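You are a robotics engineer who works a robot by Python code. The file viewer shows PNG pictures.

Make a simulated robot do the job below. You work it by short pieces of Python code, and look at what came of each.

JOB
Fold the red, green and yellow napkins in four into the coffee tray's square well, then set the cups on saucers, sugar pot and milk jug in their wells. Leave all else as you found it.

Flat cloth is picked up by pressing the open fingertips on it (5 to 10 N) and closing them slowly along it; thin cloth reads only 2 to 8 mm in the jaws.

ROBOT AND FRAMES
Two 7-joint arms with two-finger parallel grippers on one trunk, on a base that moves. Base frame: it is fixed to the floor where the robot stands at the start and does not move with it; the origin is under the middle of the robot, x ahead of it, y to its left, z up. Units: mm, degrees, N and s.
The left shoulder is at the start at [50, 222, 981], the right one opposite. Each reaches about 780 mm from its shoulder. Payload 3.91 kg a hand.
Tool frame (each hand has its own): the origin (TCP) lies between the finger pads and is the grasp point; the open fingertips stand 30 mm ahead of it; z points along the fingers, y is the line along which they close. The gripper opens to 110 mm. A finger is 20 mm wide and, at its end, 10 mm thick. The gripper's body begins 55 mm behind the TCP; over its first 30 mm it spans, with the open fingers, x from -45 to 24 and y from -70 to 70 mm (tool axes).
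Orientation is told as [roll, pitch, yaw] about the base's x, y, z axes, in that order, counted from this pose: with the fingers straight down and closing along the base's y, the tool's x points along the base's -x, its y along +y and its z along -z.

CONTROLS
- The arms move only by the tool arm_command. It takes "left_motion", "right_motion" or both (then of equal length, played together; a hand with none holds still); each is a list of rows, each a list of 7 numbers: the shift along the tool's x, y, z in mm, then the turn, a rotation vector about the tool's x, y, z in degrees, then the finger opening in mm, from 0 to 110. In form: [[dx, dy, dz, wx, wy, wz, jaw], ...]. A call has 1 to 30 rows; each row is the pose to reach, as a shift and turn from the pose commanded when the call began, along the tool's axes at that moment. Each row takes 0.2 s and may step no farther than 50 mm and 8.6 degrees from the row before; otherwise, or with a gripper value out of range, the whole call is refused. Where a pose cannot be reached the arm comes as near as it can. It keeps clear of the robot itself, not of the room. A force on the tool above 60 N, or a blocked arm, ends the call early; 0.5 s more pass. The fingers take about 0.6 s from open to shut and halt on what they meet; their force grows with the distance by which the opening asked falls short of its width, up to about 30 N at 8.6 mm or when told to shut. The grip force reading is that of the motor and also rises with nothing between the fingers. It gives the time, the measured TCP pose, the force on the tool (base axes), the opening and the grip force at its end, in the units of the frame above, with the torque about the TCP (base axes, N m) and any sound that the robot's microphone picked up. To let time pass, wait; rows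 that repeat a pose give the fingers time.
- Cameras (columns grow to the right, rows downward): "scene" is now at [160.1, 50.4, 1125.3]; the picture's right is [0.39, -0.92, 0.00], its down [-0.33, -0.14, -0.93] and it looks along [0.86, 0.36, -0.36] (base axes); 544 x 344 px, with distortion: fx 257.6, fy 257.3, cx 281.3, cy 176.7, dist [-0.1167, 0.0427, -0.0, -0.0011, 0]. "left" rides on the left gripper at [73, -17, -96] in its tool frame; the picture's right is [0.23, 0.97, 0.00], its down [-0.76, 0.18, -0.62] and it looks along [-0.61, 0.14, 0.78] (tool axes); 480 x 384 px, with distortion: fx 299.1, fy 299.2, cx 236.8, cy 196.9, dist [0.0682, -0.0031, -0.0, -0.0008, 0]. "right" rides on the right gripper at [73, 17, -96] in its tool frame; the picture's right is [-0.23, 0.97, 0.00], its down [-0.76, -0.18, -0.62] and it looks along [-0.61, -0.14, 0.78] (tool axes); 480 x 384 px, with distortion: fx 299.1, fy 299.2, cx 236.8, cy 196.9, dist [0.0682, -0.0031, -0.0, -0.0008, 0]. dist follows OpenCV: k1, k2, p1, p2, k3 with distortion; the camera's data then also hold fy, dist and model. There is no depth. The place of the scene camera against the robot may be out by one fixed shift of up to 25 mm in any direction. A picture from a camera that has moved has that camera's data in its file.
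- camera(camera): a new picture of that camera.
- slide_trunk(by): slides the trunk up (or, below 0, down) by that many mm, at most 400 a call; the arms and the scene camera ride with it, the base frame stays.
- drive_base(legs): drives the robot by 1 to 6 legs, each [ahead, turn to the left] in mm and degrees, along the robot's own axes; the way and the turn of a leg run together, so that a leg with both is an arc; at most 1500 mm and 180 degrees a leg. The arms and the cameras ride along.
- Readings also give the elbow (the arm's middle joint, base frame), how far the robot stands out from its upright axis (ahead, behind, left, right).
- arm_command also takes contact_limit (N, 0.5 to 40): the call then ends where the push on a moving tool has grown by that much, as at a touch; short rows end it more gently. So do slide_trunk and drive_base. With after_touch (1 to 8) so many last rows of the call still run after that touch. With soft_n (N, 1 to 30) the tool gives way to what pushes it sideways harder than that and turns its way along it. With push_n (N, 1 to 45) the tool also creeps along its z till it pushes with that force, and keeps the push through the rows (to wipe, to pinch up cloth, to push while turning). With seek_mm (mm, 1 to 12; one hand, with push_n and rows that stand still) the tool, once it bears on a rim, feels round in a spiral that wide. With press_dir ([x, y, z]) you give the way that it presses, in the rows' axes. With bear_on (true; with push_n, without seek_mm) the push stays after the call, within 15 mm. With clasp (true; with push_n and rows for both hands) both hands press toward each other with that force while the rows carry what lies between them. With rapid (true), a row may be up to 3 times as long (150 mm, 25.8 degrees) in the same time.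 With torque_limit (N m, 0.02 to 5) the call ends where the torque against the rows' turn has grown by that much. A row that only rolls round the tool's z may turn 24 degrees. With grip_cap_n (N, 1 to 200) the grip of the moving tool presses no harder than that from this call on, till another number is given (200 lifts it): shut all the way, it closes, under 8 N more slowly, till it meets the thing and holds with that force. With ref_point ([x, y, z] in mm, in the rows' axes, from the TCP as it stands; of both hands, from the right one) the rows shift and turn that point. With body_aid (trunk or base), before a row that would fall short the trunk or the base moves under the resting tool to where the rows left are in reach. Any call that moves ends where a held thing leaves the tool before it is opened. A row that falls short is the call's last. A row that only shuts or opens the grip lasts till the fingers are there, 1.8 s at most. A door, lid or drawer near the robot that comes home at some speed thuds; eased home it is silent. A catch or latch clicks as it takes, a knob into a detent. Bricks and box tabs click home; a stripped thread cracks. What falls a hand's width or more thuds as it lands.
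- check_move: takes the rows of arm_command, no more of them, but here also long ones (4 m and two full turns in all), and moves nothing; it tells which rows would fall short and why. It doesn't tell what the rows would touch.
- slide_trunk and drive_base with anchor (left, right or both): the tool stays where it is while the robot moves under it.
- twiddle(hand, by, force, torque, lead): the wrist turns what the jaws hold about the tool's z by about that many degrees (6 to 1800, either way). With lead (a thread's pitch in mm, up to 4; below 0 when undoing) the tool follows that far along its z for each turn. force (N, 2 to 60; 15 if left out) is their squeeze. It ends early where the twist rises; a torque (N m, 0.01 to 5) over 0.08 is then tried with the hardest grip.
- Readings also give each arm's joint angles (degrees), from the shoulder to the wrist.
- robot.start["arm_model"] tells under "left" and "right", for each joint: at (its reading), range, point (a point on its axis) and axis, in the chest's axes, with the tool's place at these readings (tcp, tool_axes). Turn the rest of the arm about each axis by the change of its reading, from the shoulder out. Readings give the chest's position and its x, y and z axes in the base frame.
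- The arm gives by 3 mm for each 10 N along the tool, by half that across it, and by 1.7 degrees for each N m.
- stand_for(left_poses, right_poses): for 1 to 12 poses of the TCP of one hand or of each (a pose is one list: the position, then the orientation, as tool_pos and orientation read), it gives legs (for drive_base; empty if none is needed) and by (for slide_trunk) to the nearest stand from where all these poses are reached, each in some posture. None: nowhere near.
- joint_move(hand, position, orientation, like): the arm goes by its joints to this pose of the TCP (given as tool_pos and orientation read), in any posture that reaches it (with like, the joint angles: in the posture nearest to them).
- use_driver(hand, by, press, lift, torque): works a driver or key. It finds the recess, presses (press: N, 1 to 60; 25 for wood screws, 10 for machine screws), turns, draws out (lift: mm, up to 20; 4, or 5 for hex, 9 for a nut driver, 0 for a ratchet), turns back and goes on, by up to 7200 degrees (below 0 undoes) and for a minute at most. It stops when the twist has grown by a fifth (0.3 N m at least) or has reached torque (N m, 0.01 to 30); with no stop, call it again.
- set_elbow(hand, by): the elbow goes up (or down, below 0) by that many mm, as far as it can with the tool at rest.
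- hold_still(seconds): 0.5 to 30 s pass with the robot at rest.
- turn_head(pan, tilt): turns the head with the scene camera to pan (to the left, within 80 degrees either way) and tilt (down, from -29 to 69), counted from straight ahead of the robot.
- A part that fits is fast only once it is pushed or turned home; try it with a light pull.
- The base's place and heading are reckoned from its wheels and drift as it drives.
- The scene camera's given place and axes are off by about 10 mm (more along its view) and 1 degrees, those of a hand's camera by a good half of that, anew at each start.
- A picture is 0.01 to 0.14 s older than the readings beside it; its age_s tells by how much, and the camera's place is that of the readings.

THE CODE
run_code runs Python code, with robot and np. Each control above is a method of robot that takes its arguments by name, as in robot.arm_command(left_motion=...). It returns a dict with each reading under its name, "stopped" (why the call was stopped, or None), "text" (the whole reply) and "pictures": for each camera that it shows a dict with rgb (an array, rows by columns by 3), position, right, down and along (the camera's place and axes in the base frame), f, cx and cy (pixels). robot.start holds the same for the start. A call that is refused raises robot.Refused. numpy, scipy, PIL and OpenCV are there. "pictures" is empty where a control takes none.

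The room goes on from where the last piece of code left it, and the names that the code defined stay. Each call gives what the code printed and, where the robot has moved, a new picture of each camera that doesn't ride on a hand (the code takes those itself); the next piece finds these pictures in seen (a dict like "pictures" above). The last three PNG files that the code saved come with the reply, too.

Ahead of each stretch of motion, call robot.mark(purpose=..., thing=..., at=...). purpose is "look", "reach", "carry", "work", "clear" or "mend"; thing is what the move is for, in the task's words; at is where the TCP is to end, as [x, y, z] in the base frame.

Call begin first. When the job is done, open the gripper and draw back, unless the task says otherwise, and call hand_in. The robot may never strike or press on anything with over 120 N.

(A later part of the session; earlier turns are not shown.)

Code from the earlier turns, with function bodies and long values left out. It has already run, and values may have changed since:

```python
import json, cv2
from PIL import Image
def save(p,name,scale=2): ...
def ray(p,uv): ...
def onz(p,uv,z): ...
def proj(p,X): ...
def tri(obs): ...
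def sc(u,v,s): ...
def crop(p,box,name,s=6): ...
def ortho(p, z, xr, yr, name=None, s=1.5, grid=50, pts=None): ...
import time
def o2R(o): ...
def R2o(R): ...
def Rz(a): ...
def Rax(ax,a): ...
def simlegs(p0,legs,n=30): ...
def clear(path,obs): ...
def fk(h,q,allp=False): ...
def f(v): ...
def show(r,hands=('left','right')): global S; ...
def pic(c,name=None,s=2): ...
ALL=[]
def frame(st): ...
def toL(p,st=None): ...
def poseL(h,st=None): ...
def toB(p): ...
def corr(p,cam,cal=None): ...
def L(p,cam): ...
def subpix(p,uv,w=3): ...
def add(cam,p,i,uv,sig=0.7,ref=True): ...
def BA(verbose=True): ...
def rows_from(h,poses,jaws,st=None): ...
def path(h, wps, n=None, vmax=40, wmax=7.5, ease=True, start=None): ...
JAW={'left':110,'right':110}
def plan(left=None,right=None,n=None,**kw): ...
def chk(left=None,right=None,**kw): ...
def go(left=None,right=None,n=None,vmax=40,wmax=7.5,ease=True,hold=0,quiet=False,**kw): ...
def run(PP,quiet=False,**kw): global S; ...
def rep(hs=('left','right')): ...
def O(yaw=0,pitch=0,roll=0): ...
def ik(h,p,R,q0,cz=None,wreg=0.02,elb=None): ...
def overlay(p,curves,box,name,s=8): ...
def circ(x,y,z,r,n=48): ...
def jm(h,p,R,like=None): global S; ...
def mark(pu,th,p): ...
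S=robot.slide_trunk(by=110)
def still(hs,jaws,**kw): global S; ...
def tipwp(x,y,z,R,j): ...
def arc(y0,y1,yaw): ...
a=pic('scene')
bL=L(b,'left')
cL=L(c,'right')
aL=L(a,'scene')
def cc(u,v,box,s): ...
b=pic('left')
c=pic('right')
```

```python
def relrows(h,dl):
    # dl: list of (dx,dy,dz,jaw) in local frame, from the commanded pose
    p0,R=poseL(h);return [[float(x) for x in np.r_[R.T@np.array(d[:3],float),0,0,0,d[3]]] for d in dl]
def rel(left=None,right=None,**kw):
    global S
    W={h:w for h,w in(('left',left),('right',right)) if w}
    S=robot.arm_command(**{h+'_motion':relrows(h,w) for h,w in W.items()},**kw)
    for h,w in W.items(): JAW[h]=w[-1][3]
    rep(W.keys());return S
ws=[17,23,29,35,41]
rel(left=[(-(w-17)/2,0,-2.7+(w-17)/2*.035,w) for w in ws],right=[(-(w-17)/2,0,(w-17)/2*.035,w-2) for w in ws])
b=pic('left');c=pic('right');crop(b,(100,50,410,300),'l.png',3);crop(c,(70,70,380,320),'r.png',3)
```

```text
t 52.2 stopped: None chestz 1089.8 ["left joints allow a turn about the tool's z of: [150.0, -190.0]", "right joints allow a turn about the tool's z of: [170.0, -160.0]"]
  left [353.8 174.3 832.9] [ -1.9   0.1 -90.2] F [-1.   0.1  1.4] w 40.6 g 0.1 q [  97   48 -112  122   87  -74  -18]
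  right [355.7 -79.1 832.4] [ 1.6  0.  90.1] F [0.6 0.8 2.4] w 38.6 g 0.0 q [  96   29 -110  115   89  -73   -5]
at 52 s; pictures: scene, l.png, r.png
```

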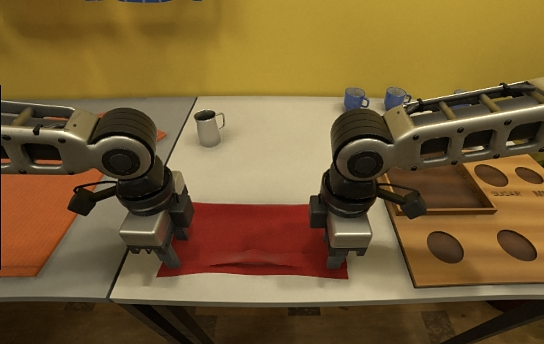

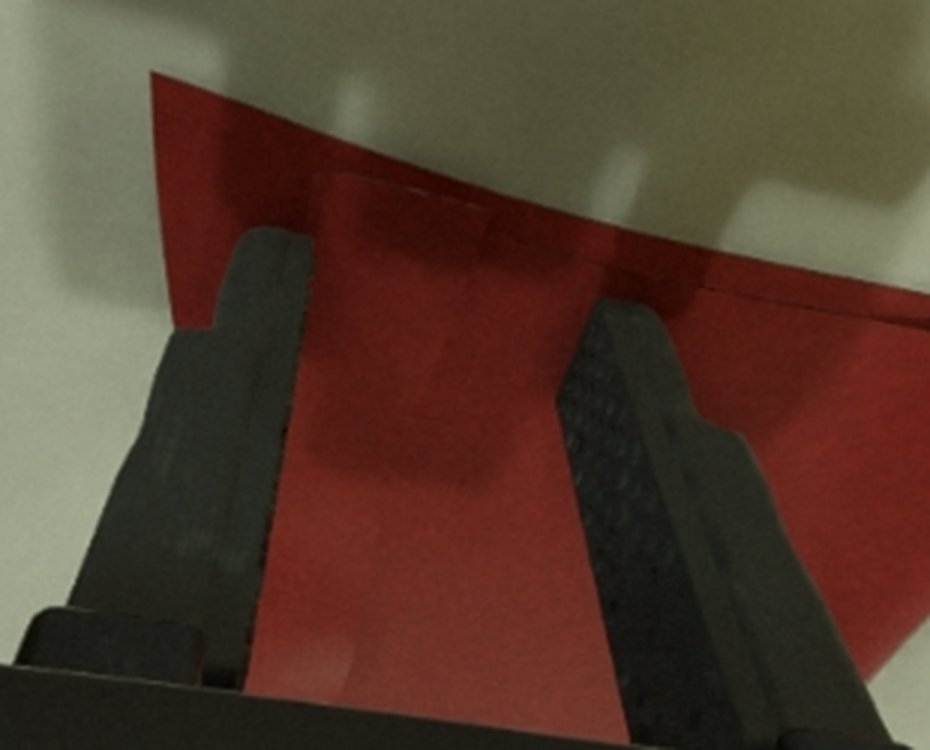

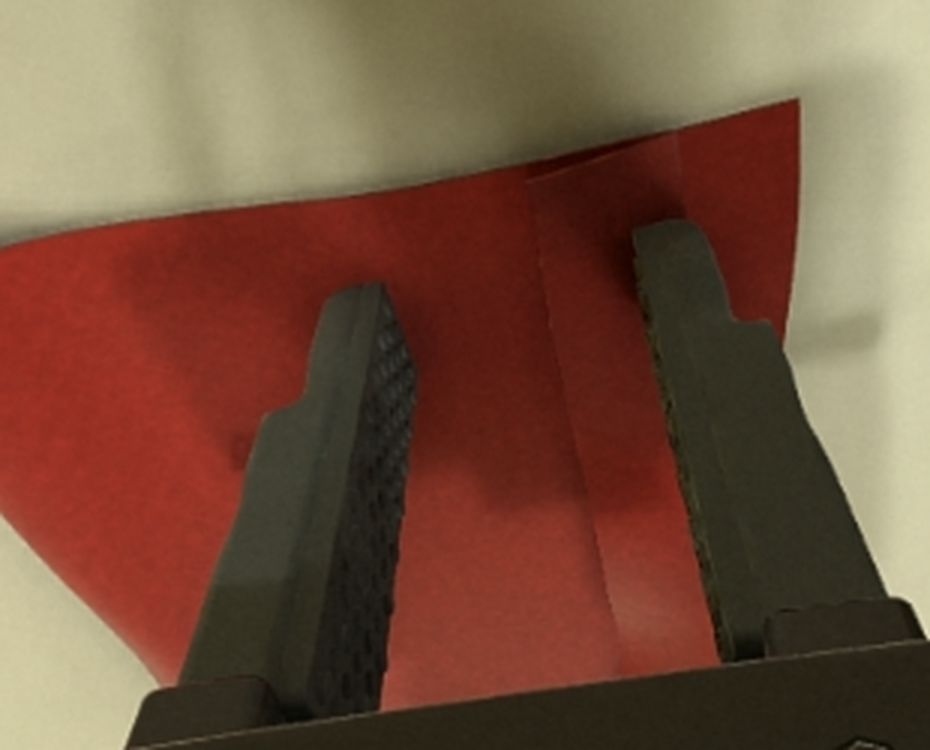

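```python
a=pic('scene');crop(a,(150,195,360,290),'c1.png',6)
def enh(p,box,name,s=4):
    im=p['rgb'][box[1]:box[3],box[0]:box[2]].astype('f4')
    g=im[...,0];g=cv2.GaussianBlur(g,(0,0),0.7);hp=g-cv2.GaussianBlur(g,(0,0),10)
    o=np.clip(128+hp*7,0,255).astype('u1');Image.fromarray(cv2.resize(o,None,fx=s,fy=s,interpolation=cv2.INTER_CUBIC)).save(name)
enh(a,(150,195,360,290),'c2.png',6)
enh(ALL[-3][1] if False else c,(70,70,380,320),'c3.png',3)
```

```text
at 52 s; pictures: c1.png, c2.png, c3.png
```

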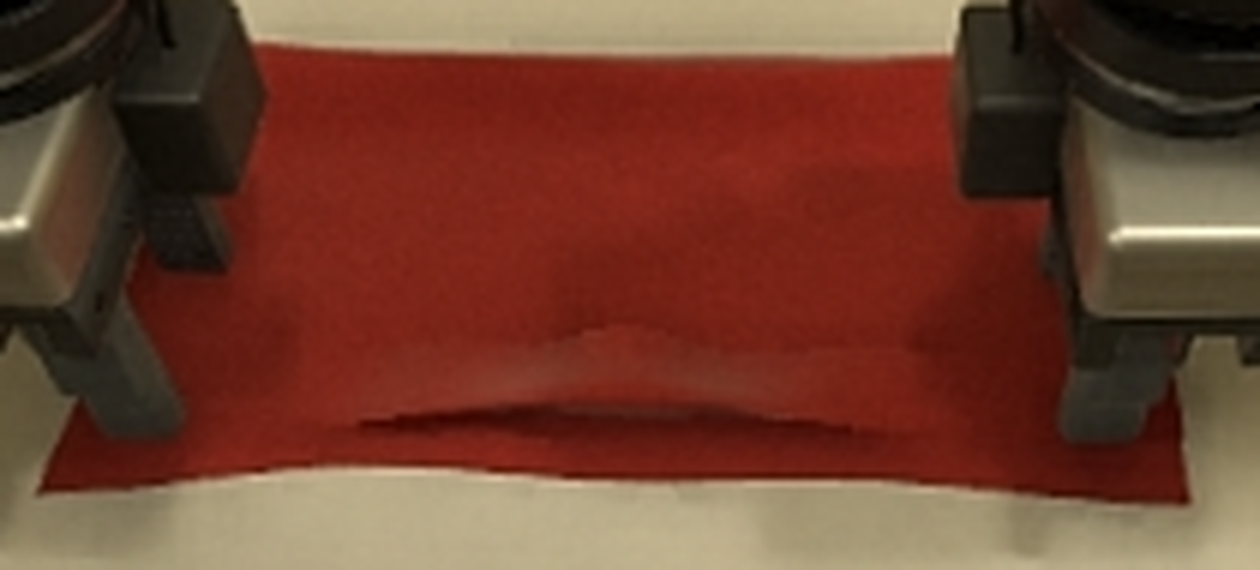

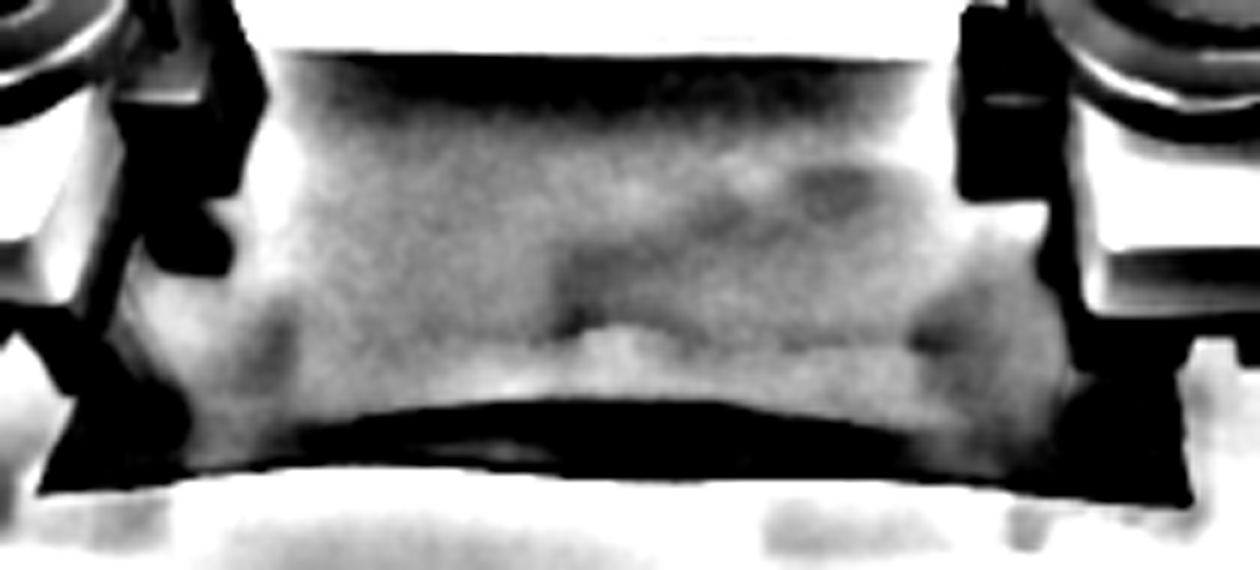

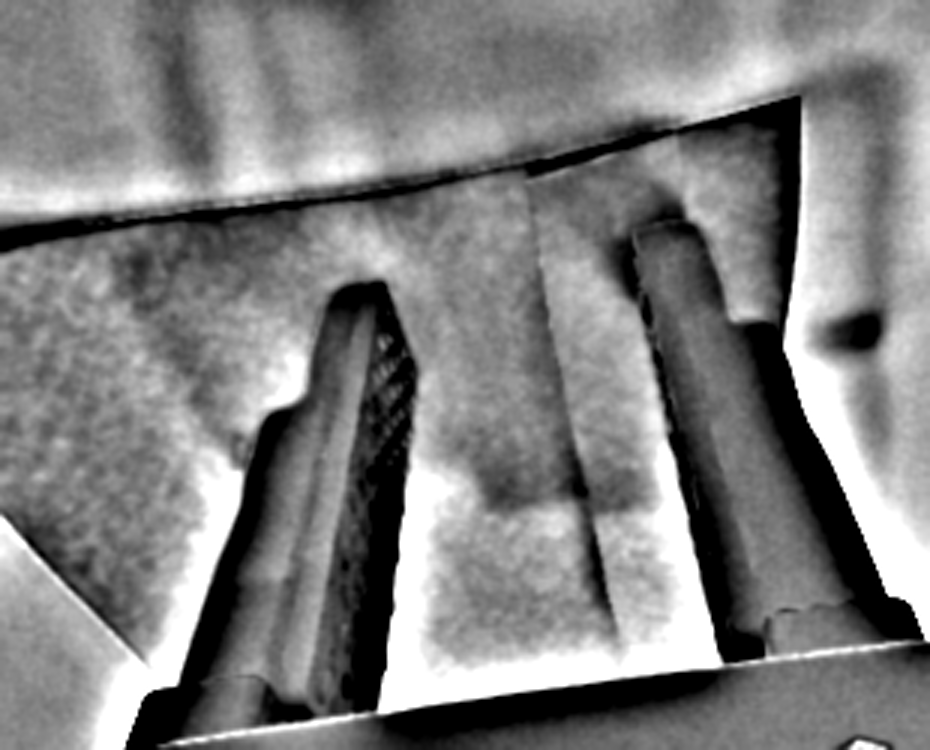

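```python
mark('mend','red napkin',(448,170,832))
go(left=[tipwp(354,174,822,O(-90,1),38),tipwp(400,172,835,O(-90),34),tipwp(448,170,825,O(-90),32),tipwp(448,170,806,O(-90),32)],
   right=[tipwp(356,-80,822,O(90,1),38),tipwp(400,-82,835,O(90),34),tipwp(449,-84,825,O(90),32),tipwp(449,-84,806,O(90),32)],vmax=22)
still(['left','right'],[32]*4,push_n=6)
b=pic('left');c=pic('right');crop(b,(100,50,410,300),'l.png',3);crop(c,(70,70,380,320),'r.png',3)
```

```text
t 54.4 stopped: None chestz 1090.8 ["left joints allow a turn about the tool's z of: [140.0, -200.0]", "right joints allow a turn about the tool's z of: [190.0, -150.0]"]
  left [447.5 170.5 835.1] [ -0.2   0.1 -90.2] F [-1.5 -2.6  0.2] w 33.6 g 0.0 q [  95   40 -109  100   91  -74  -31]
  right [448.5 -85.2 833.3] [ 0.6  0.1 90.1] F [ 3.3  2.6 -0.1] w 32.5 g 0.0 q [  94   25 -108   94   93  -74  -23]
t 55.4 stopped: None chestz 1091.0 ["left joints allow a turn about the tool's z of: [140.0, -200.0]", "right joints allow a turn about the tool's z of: [190.0, -150.0]"]
  left [448.5 170.3 831.1] [ -0.1   0.1 -90.1] F [-1.5 -1.6  8.6] w 33.9 g 0.1 q [  94   40 -109  100   91  -74  -31]
  right [449.5 -85.1 831.3] [ 0.7  0.1 90.1] F [3.1 1.9 6.2] w 32.5 g 0.1 q [  94   25 -108   94   93  -74  -23]
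at 55 s; pictures: scene, l.png, r.png
```

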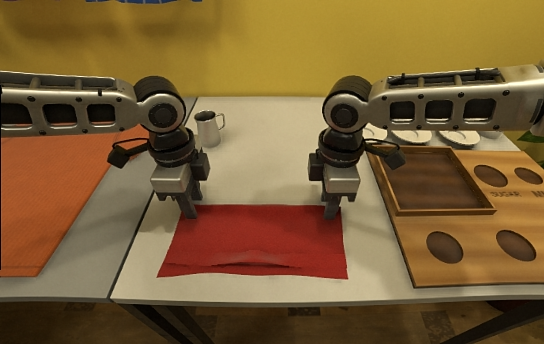

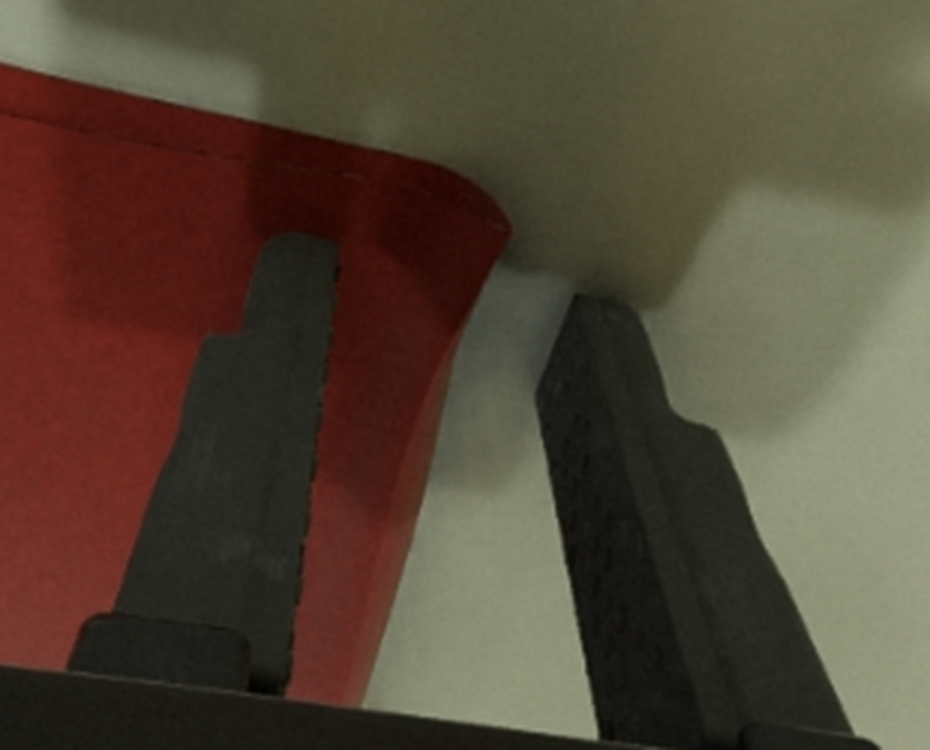

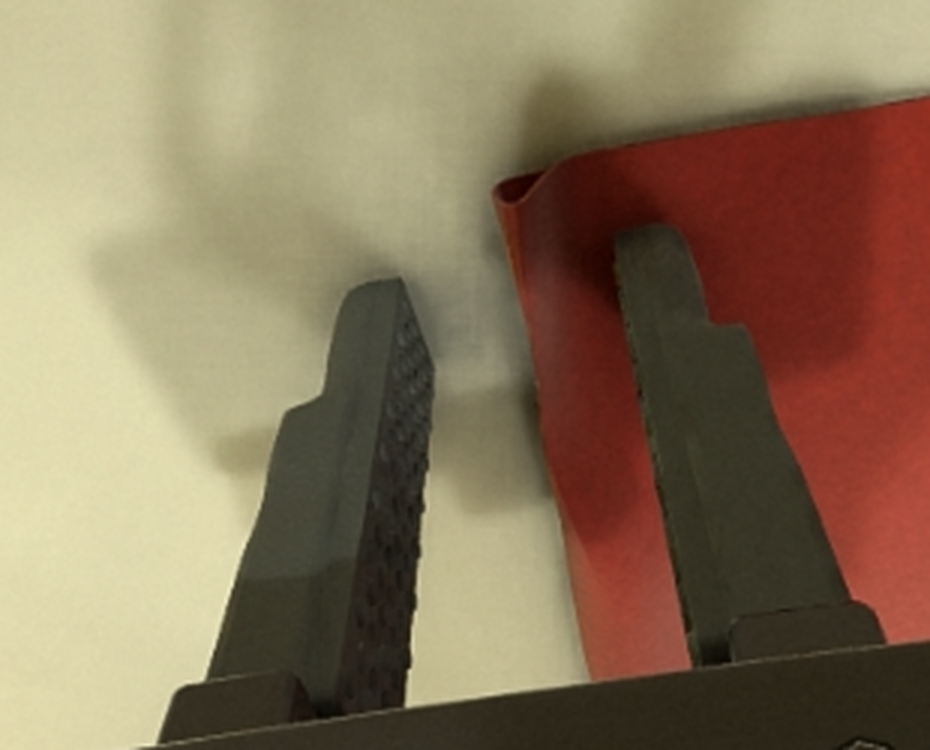

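```python
still(['left','right'],[27,21,15,9,0],push_n=6)
b=pic('left');c=pic('right');crop(b,(100,50,410,300),'l.png',3);crop(c,(70,70,380,320),'r.png',3)
```

```text
t 63.0 stopped: None chestz 1090.8 ["left joints allow a turn about the tool's z of: [140.0, -200.0]", "right joints allow a turn about the tool's z of: [190.0, -150.0]"]
  left [448.5 170.1 831.2] [  0.   -0.1 -90.1] F [-1.5 -1.7  7.8] w 2.2 g 8.8 q [  94   40 -109  100   90  -74  -31]
  right [449.5 -84.6 831.5] [ 0.4  0.  89.9] F [3.1 0.6 4. ] w 2.0 g 14.0 q [  94   25 -108   94   93  -74  -22]
at 63 s; pictures: scene, l.png, r.png
```

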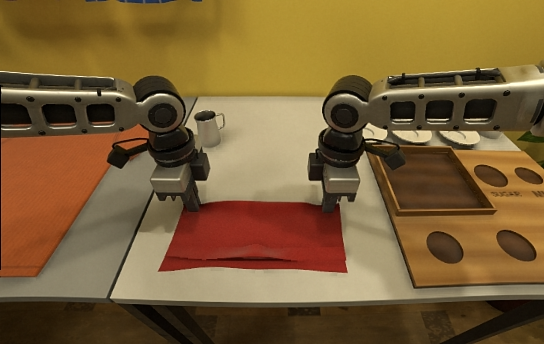

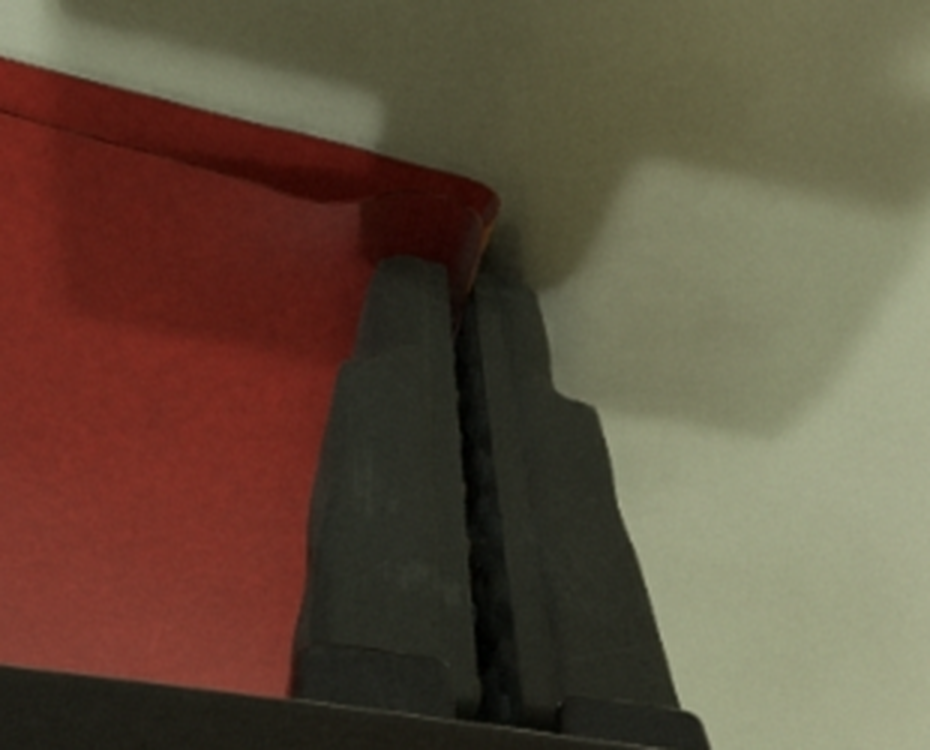

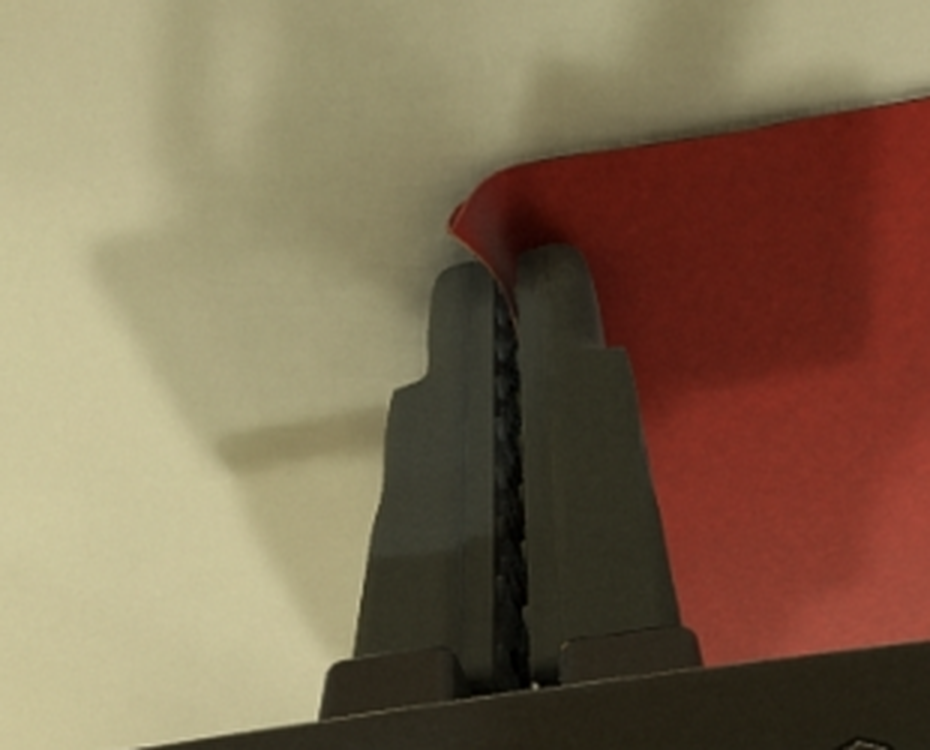

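```python
mark('mend','red napkin',(420,170,1010))
go(left=[tipwp(446,170,830,O(-90),0),tipwp(410,170,920,O(-90,-8),0),tipwp(420,170,980,O(-90,-12),0)],
   right=[tipwp(447,-84.6,830,O(90),0),tipwp(410,-84.6,920,O(90,-8),0),tipwp(420,-84.6,980,O(90,-12),0)],vmax=30)
time.sleep(1)
b=pic('left','l.png',1.5);c=pic('right','r.png',1.5);a=pic('scene');crop(a,(110,80,410,310),'c1.png',4)
```

```text
t 65.1 stopped: None chestz 1090.8 ["left joints allow a turn about the tool's z of: [150.0, -190.0]", "right joints allow a turn about the tool's z of: [210.0, -160.0]"]
  left [ 412.9  170.4 1006.5] [ 11.6  -0.1 -90.2] F [-0.9 -0.8  0.5] w 2.2 g 8.8 q [114  48 -98 116  98 -87 -23]
  right [ 412.9  -85.4 1006.9] [-11.9  -0.3  89.9] F [ 0.2  2.2 -0.9] w 2.0 g 14.1 q [113  32 -97 111  99 -86 -12]
at 66 s; pictures: scene, l.png, r.png, c1.png
```

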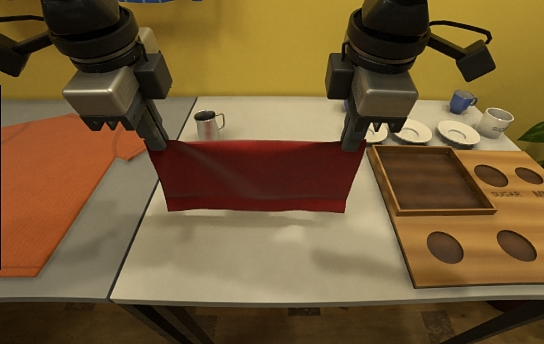

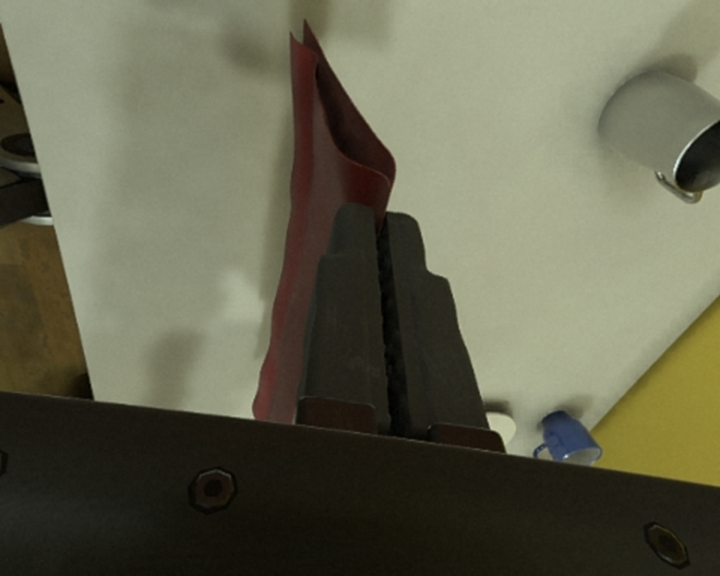

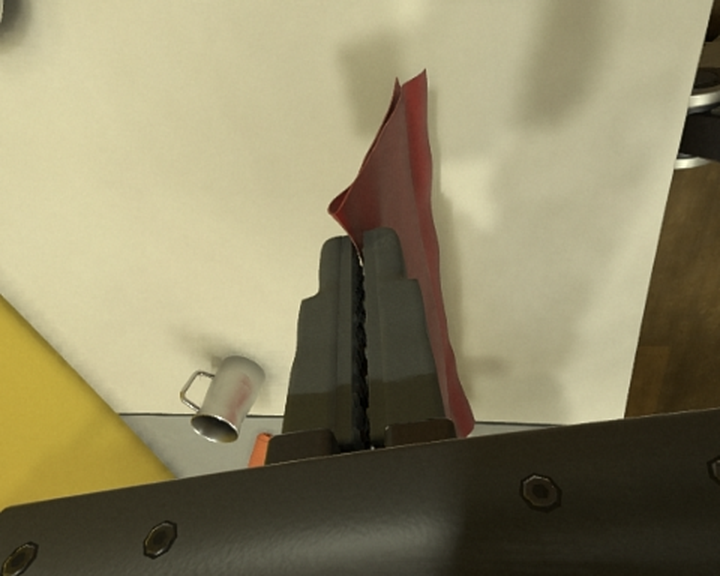

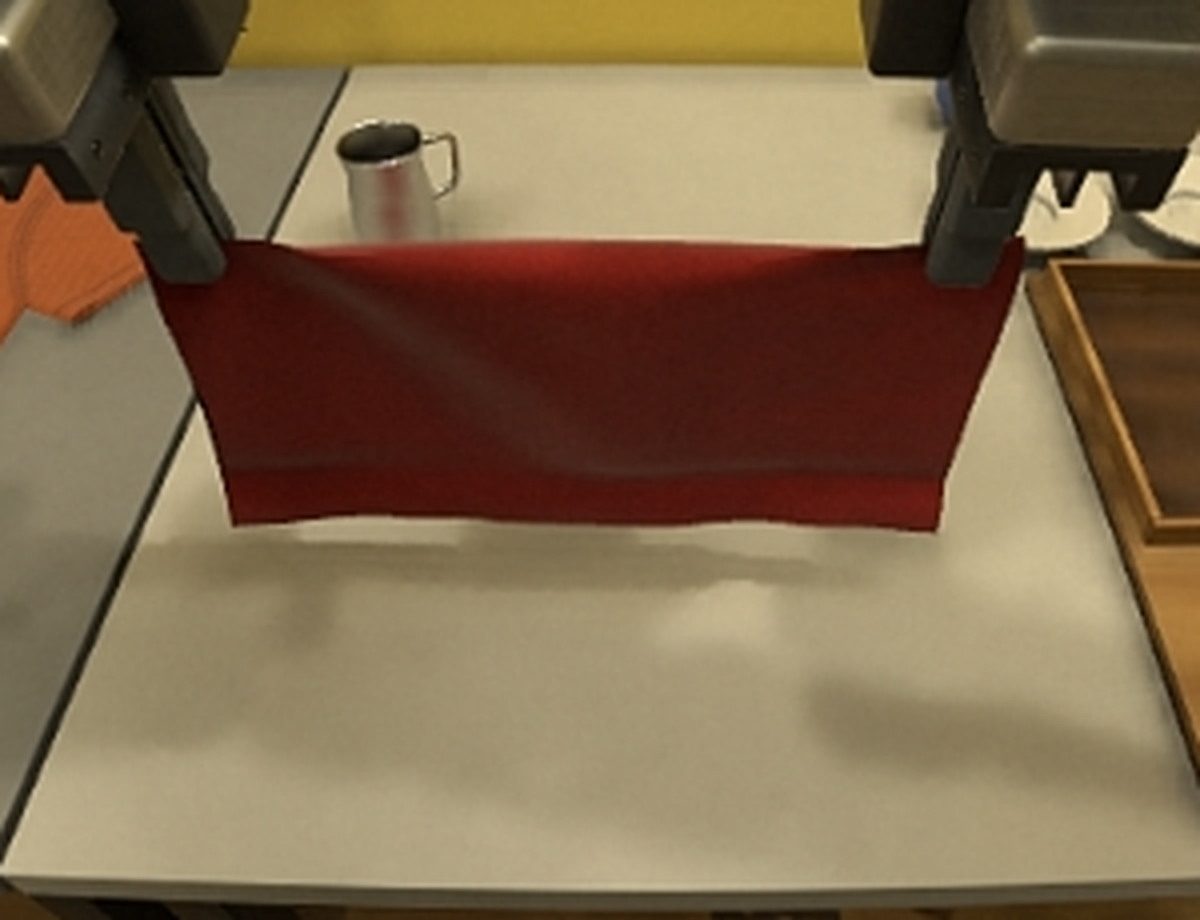

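```python
mark('carry','red napkin',(525,170,845))
def W(y,yaw): return [tipwp(380,y,950,O(yaw,-8),0),tipwp(392,y,922,O(yaw,-3),0),tipwp(445,y,868,O(yaw,8),0),tipwp(500,y,826,O(yaw,17),0),tipwp(520,y,816,O(yaw,20),0)]
chk(left=W(170,-90),right=W(-85,90))
go(left=W(170,-90),right=W(-85,90),vmax=22)
b=pic('left','l.png',1.5);c=pic('right','r.png',1.5);a=pic('scene');crop(a,(110,80,410,310),'c1.png',4)
```

```text
8 every row is in reach
t 69.7 stopped: None chestz 1090.8 ["left joints allow a turn about the tool's z of: [110.0, -240.0]", "right joints allow a turn about the tool's z of: [230.0, -110.0]"]
  left [531.  169.9 844.2] [-19.8   0.2 -89.8] F [-1.2 -0.3  1.2] w 2.2 g 8.4 q [  89   17 -105   48  109  -95  -61]
  right [530.6 -85.4 843.4] [20.2  0.  90. ] F [ 0.9  1.8 -0.5] w 2.0 g 13.5 q [  87    4 -102   38  109  -97  -57]
at 70 s; pictures: scene, l.png, r.png, c1.png
```

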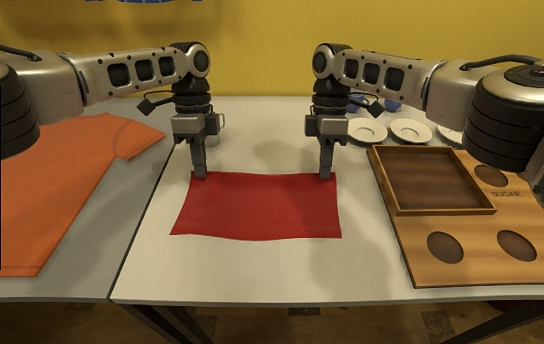

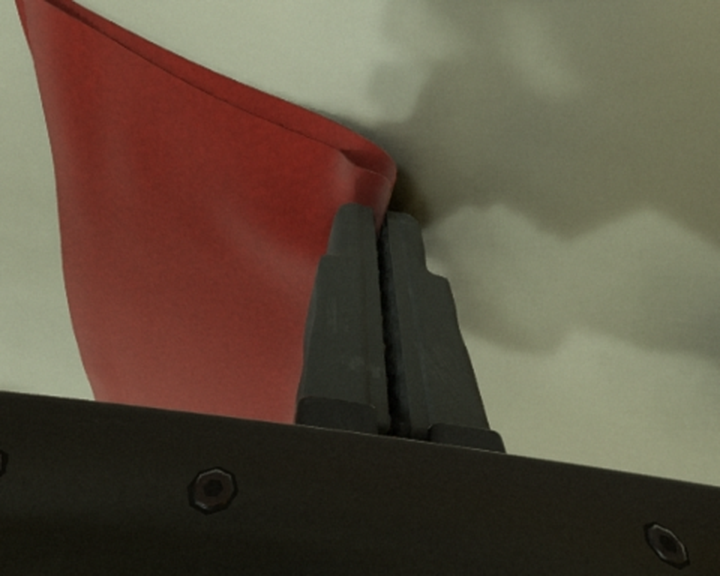

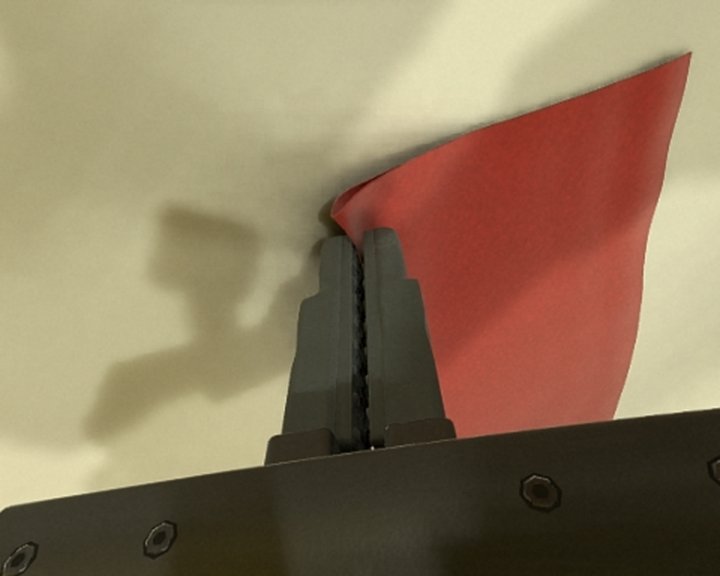

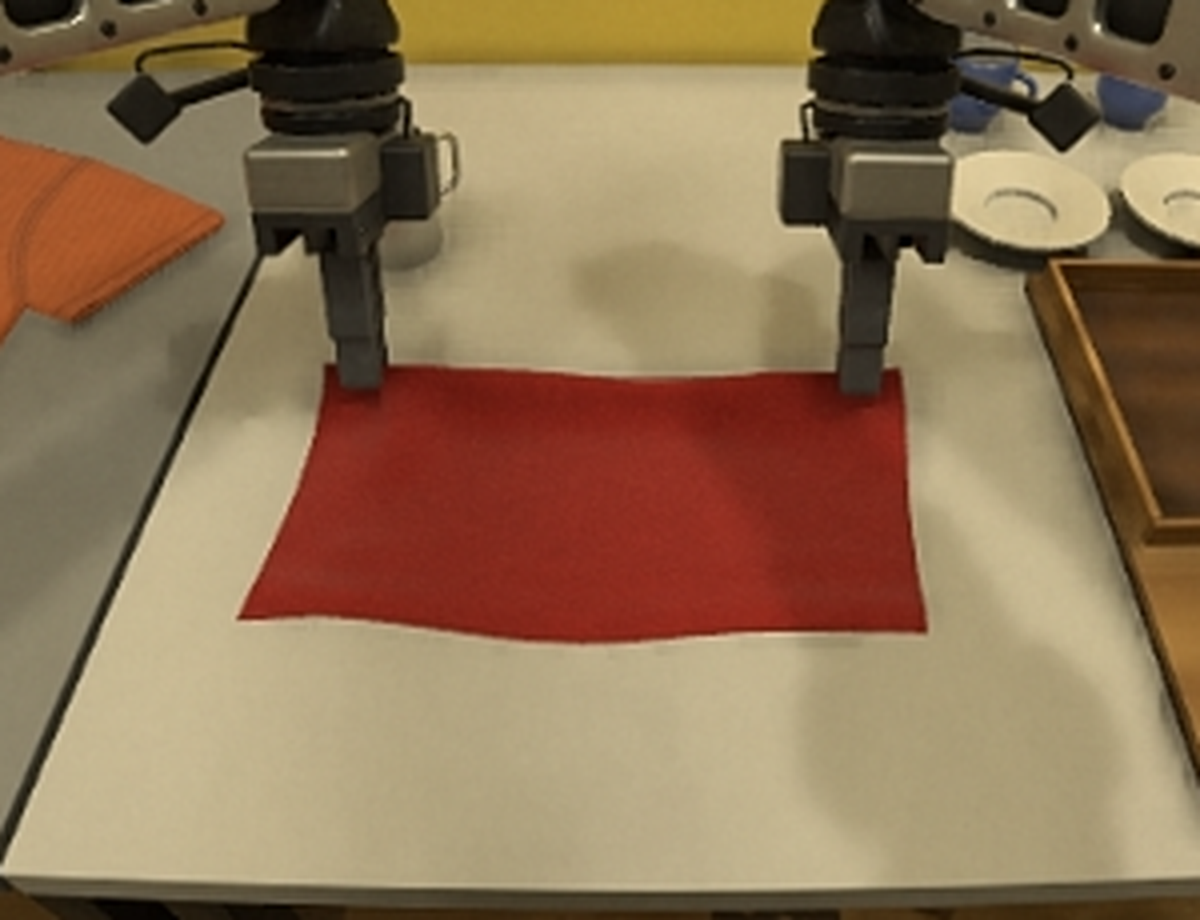

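```python
mark('clear','red napkin',(520,170,900))
go(left=[tipwp(521,170,817,O(-90,20),30)],right=[tipwp(521,-85,817,O(90,20),30)],n=2,hold=1,quiet=True)
mark('reach','red napkin',(460,43,900))
go(left=[tipwp(530,170,850,O(-90,16),34),tipwp(490,215,910,O(-75,5),40),tipwp(400,330,950,O(-45),40)],right=[tipwp(530,-85,850,O(90,16),34),tipwp(505,-50,895,O(65,8),44),tipwp(458,40,895,O(0),54)])
c=pic('right','r.png',2);a=pic('scene');ortho(L(a,'scene'),803,(300,700),(-480,260),'o1.png',1.8,50);ortho(L(c,'right'),803,(300,700),(-480,260),'o2.png',1.8,50)
```

```text
t 74.2 stopped: None chestz 1089.6 ["left joints allow a turn about the tool's z of: [160.0, -180.0]", "right joints allow a turn about the tool's z of: [120.0, -240.0]"]
  left [399.8 330.6 979.5] [ -0.   -0.3 -45.1] F [-0.5 -0.9  0.8] w 39.8 g 0.1 q [ 116   69 -106  109  101  -95   -7]
  right [457.7  40.2 925.3] [-0.2  0.2 -0.1] F [-1.1 -0.2 -0.7] w 52.9 g 0.1 q [ 106    2 -108   76  111  -78   69]
at 74 s; pictures: scene, r.png, o1.png, o2.png
```

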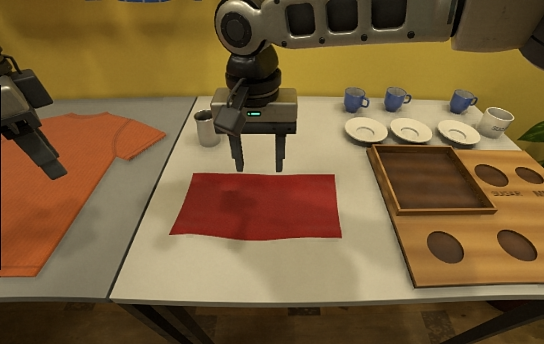

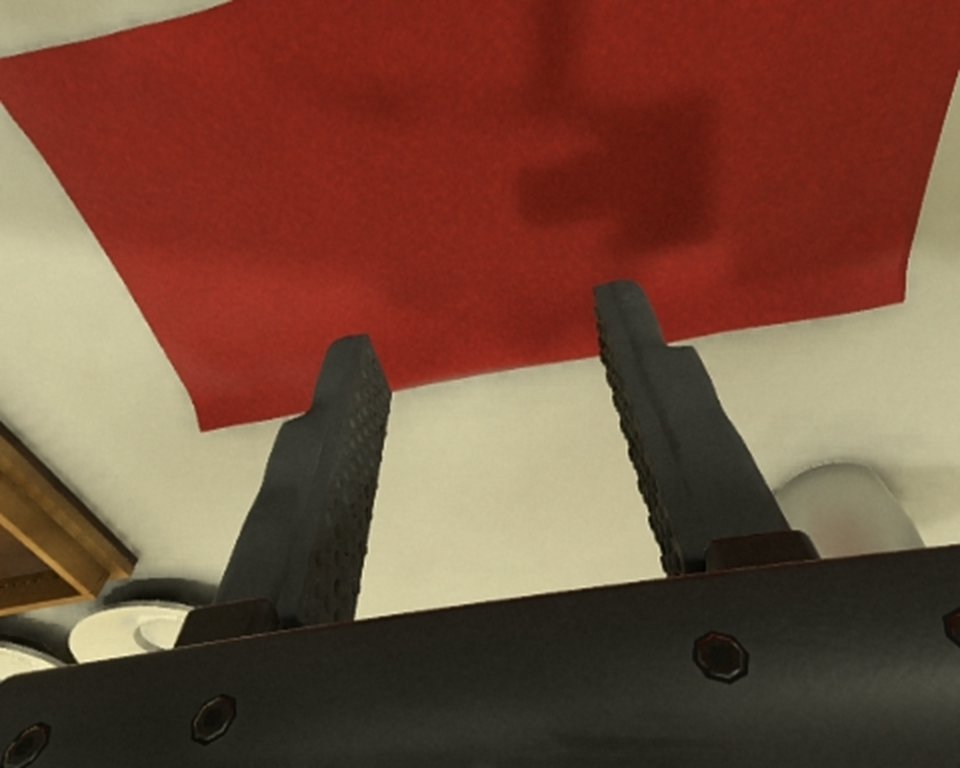

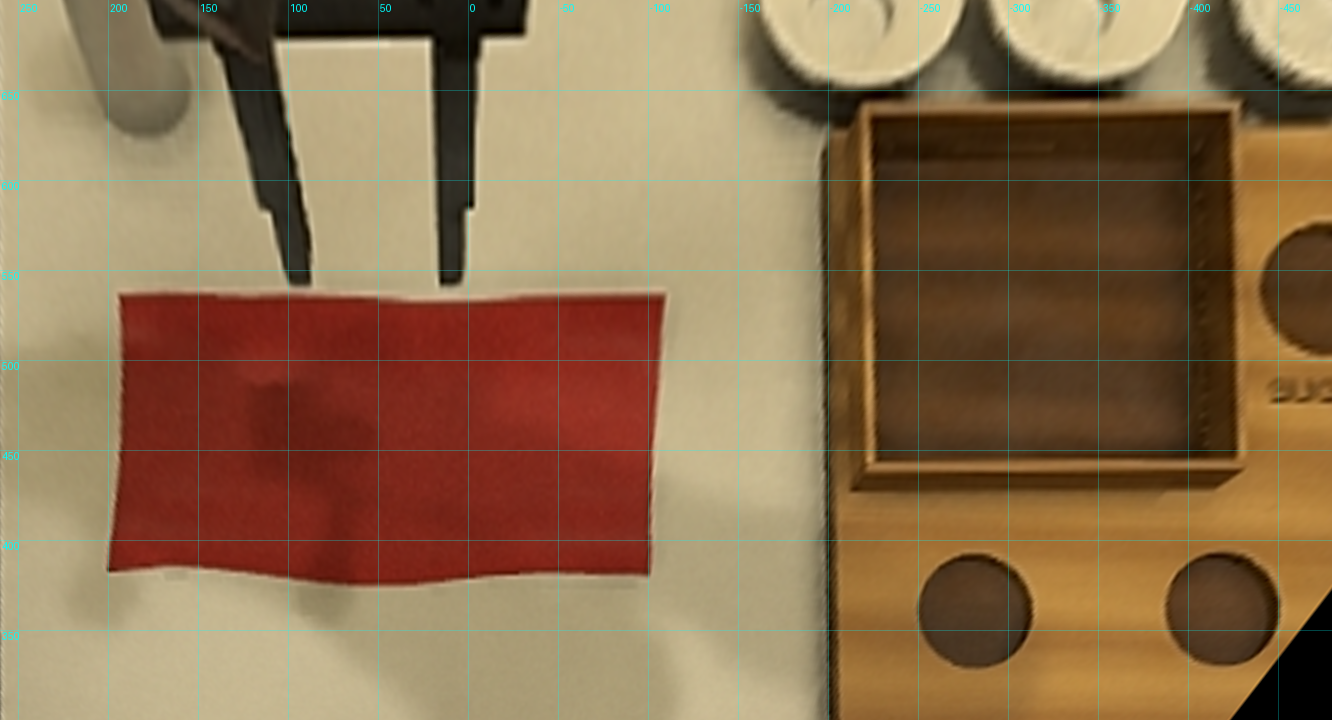

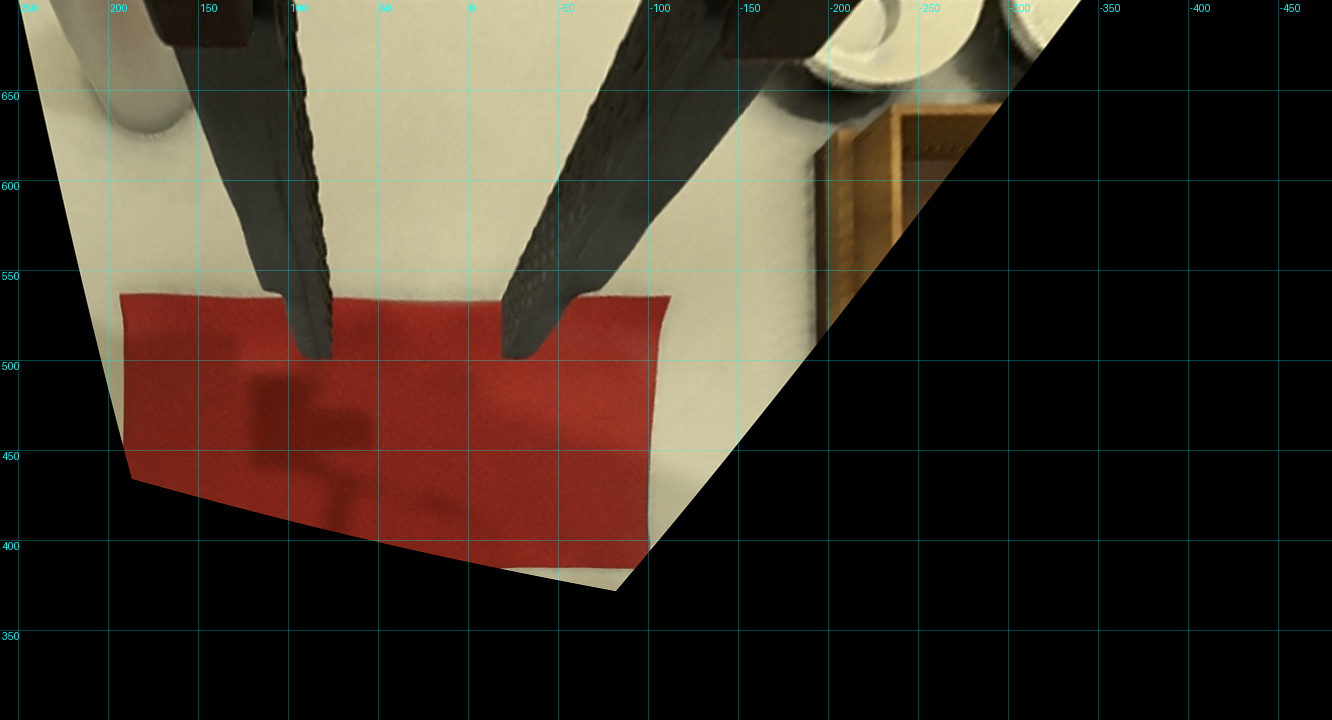

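```python
mark('work','red napkin',(457,46,831))
go(right=[tipwp(457,46,806,O(-1),52)],vmax=30)
still(['right'],[52]*3+[44,36,28,20,12,0],push_n=7)
c=pic('right','r.png',2);a=pic('scene');crop(a,(130,110,390,280),'c1.png',4)
```

```text
t 75.5 stopped: None chestz 1090.3 ["right joints allow a turn about the tool's z of: [120.0, -240.0]"]
  right [457.9  46.1 835.9] [ 0.   0.  -0.9] F [ 0.4 -0.1  0.4] w 52.9 g 0.1 q [  97    0 -114   74  105  -70   71]
t 77.9 stopped: None chestz 1090.3 ["right joints allow a turn about the tool's z of: [120.0, -240.0]"]
  right [457.6  47.2 831.8] [ 0.3  0.  -0.9] F [-1.3  1.3  6.3] w 3.1 g 7.4 q [  97    0 -114   74  104  -69   71]
at 78 s; pictures: scene, r.png, c1.png
```

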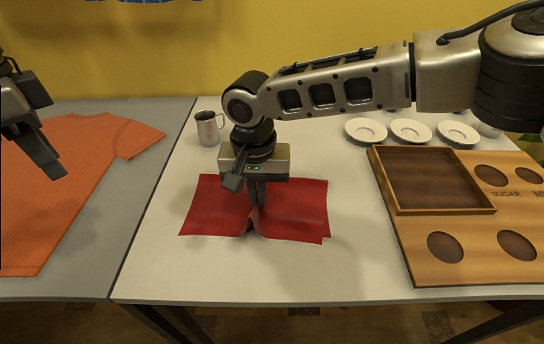

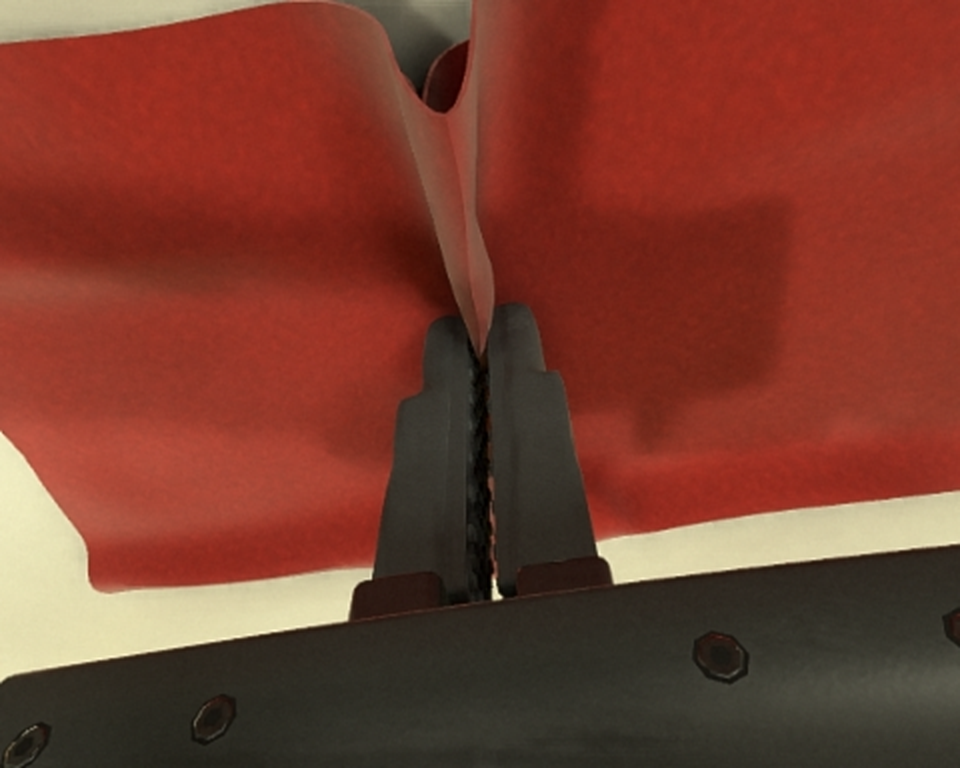

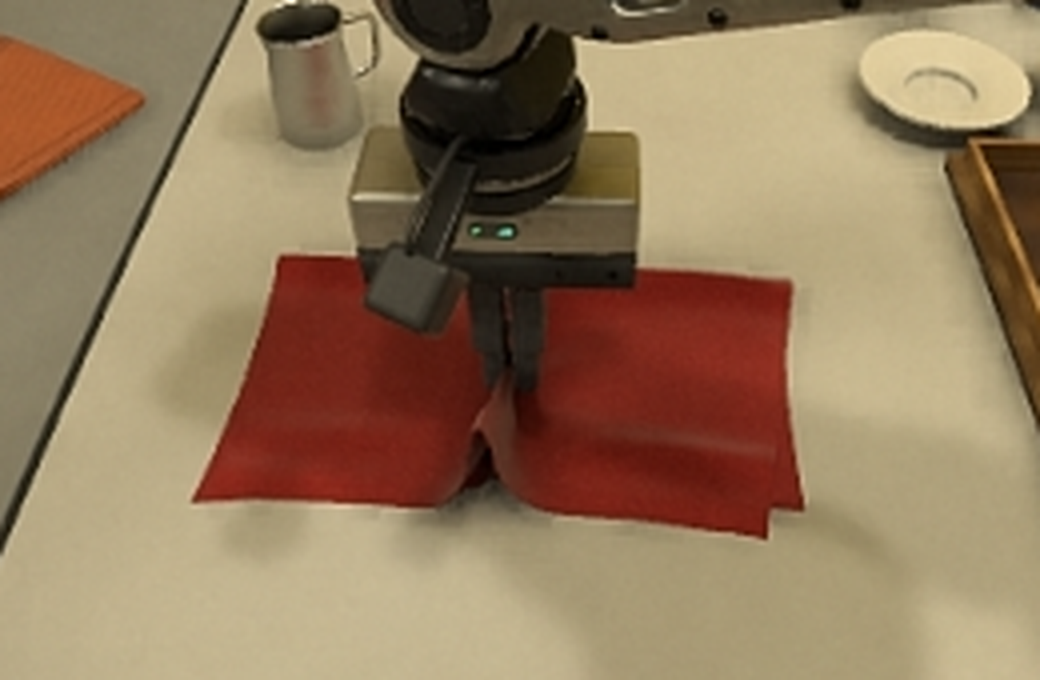

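```python
mark('work','red napkin',(465,20,1005))
go(right=[tipwp(457,47,900,O(-1),0),tipwp(465,25,975,O(-1),0)],vmax=20)
time.sleep(1)
c=pic('right','r.png',2);b=pic('left','l.png',2);a=pic('scene');crop(a,(170,100,370,260),'c1.png',5)
```

```text
t 80.6 stopped: None chestz 1090.2 ["right joints allow a turn about the tool's z of: [130.0, -240.0]"]
  right [ 464.8   24.9 1002.6] [-0.3  0.1 -0.8] F [-0.9  0.  -1.5] w 3.1 g 7.5 q [ 113    5 -103   73  115  -87   66]
at 82 s; pictures: scene, r.png, l.png, c1.png
```

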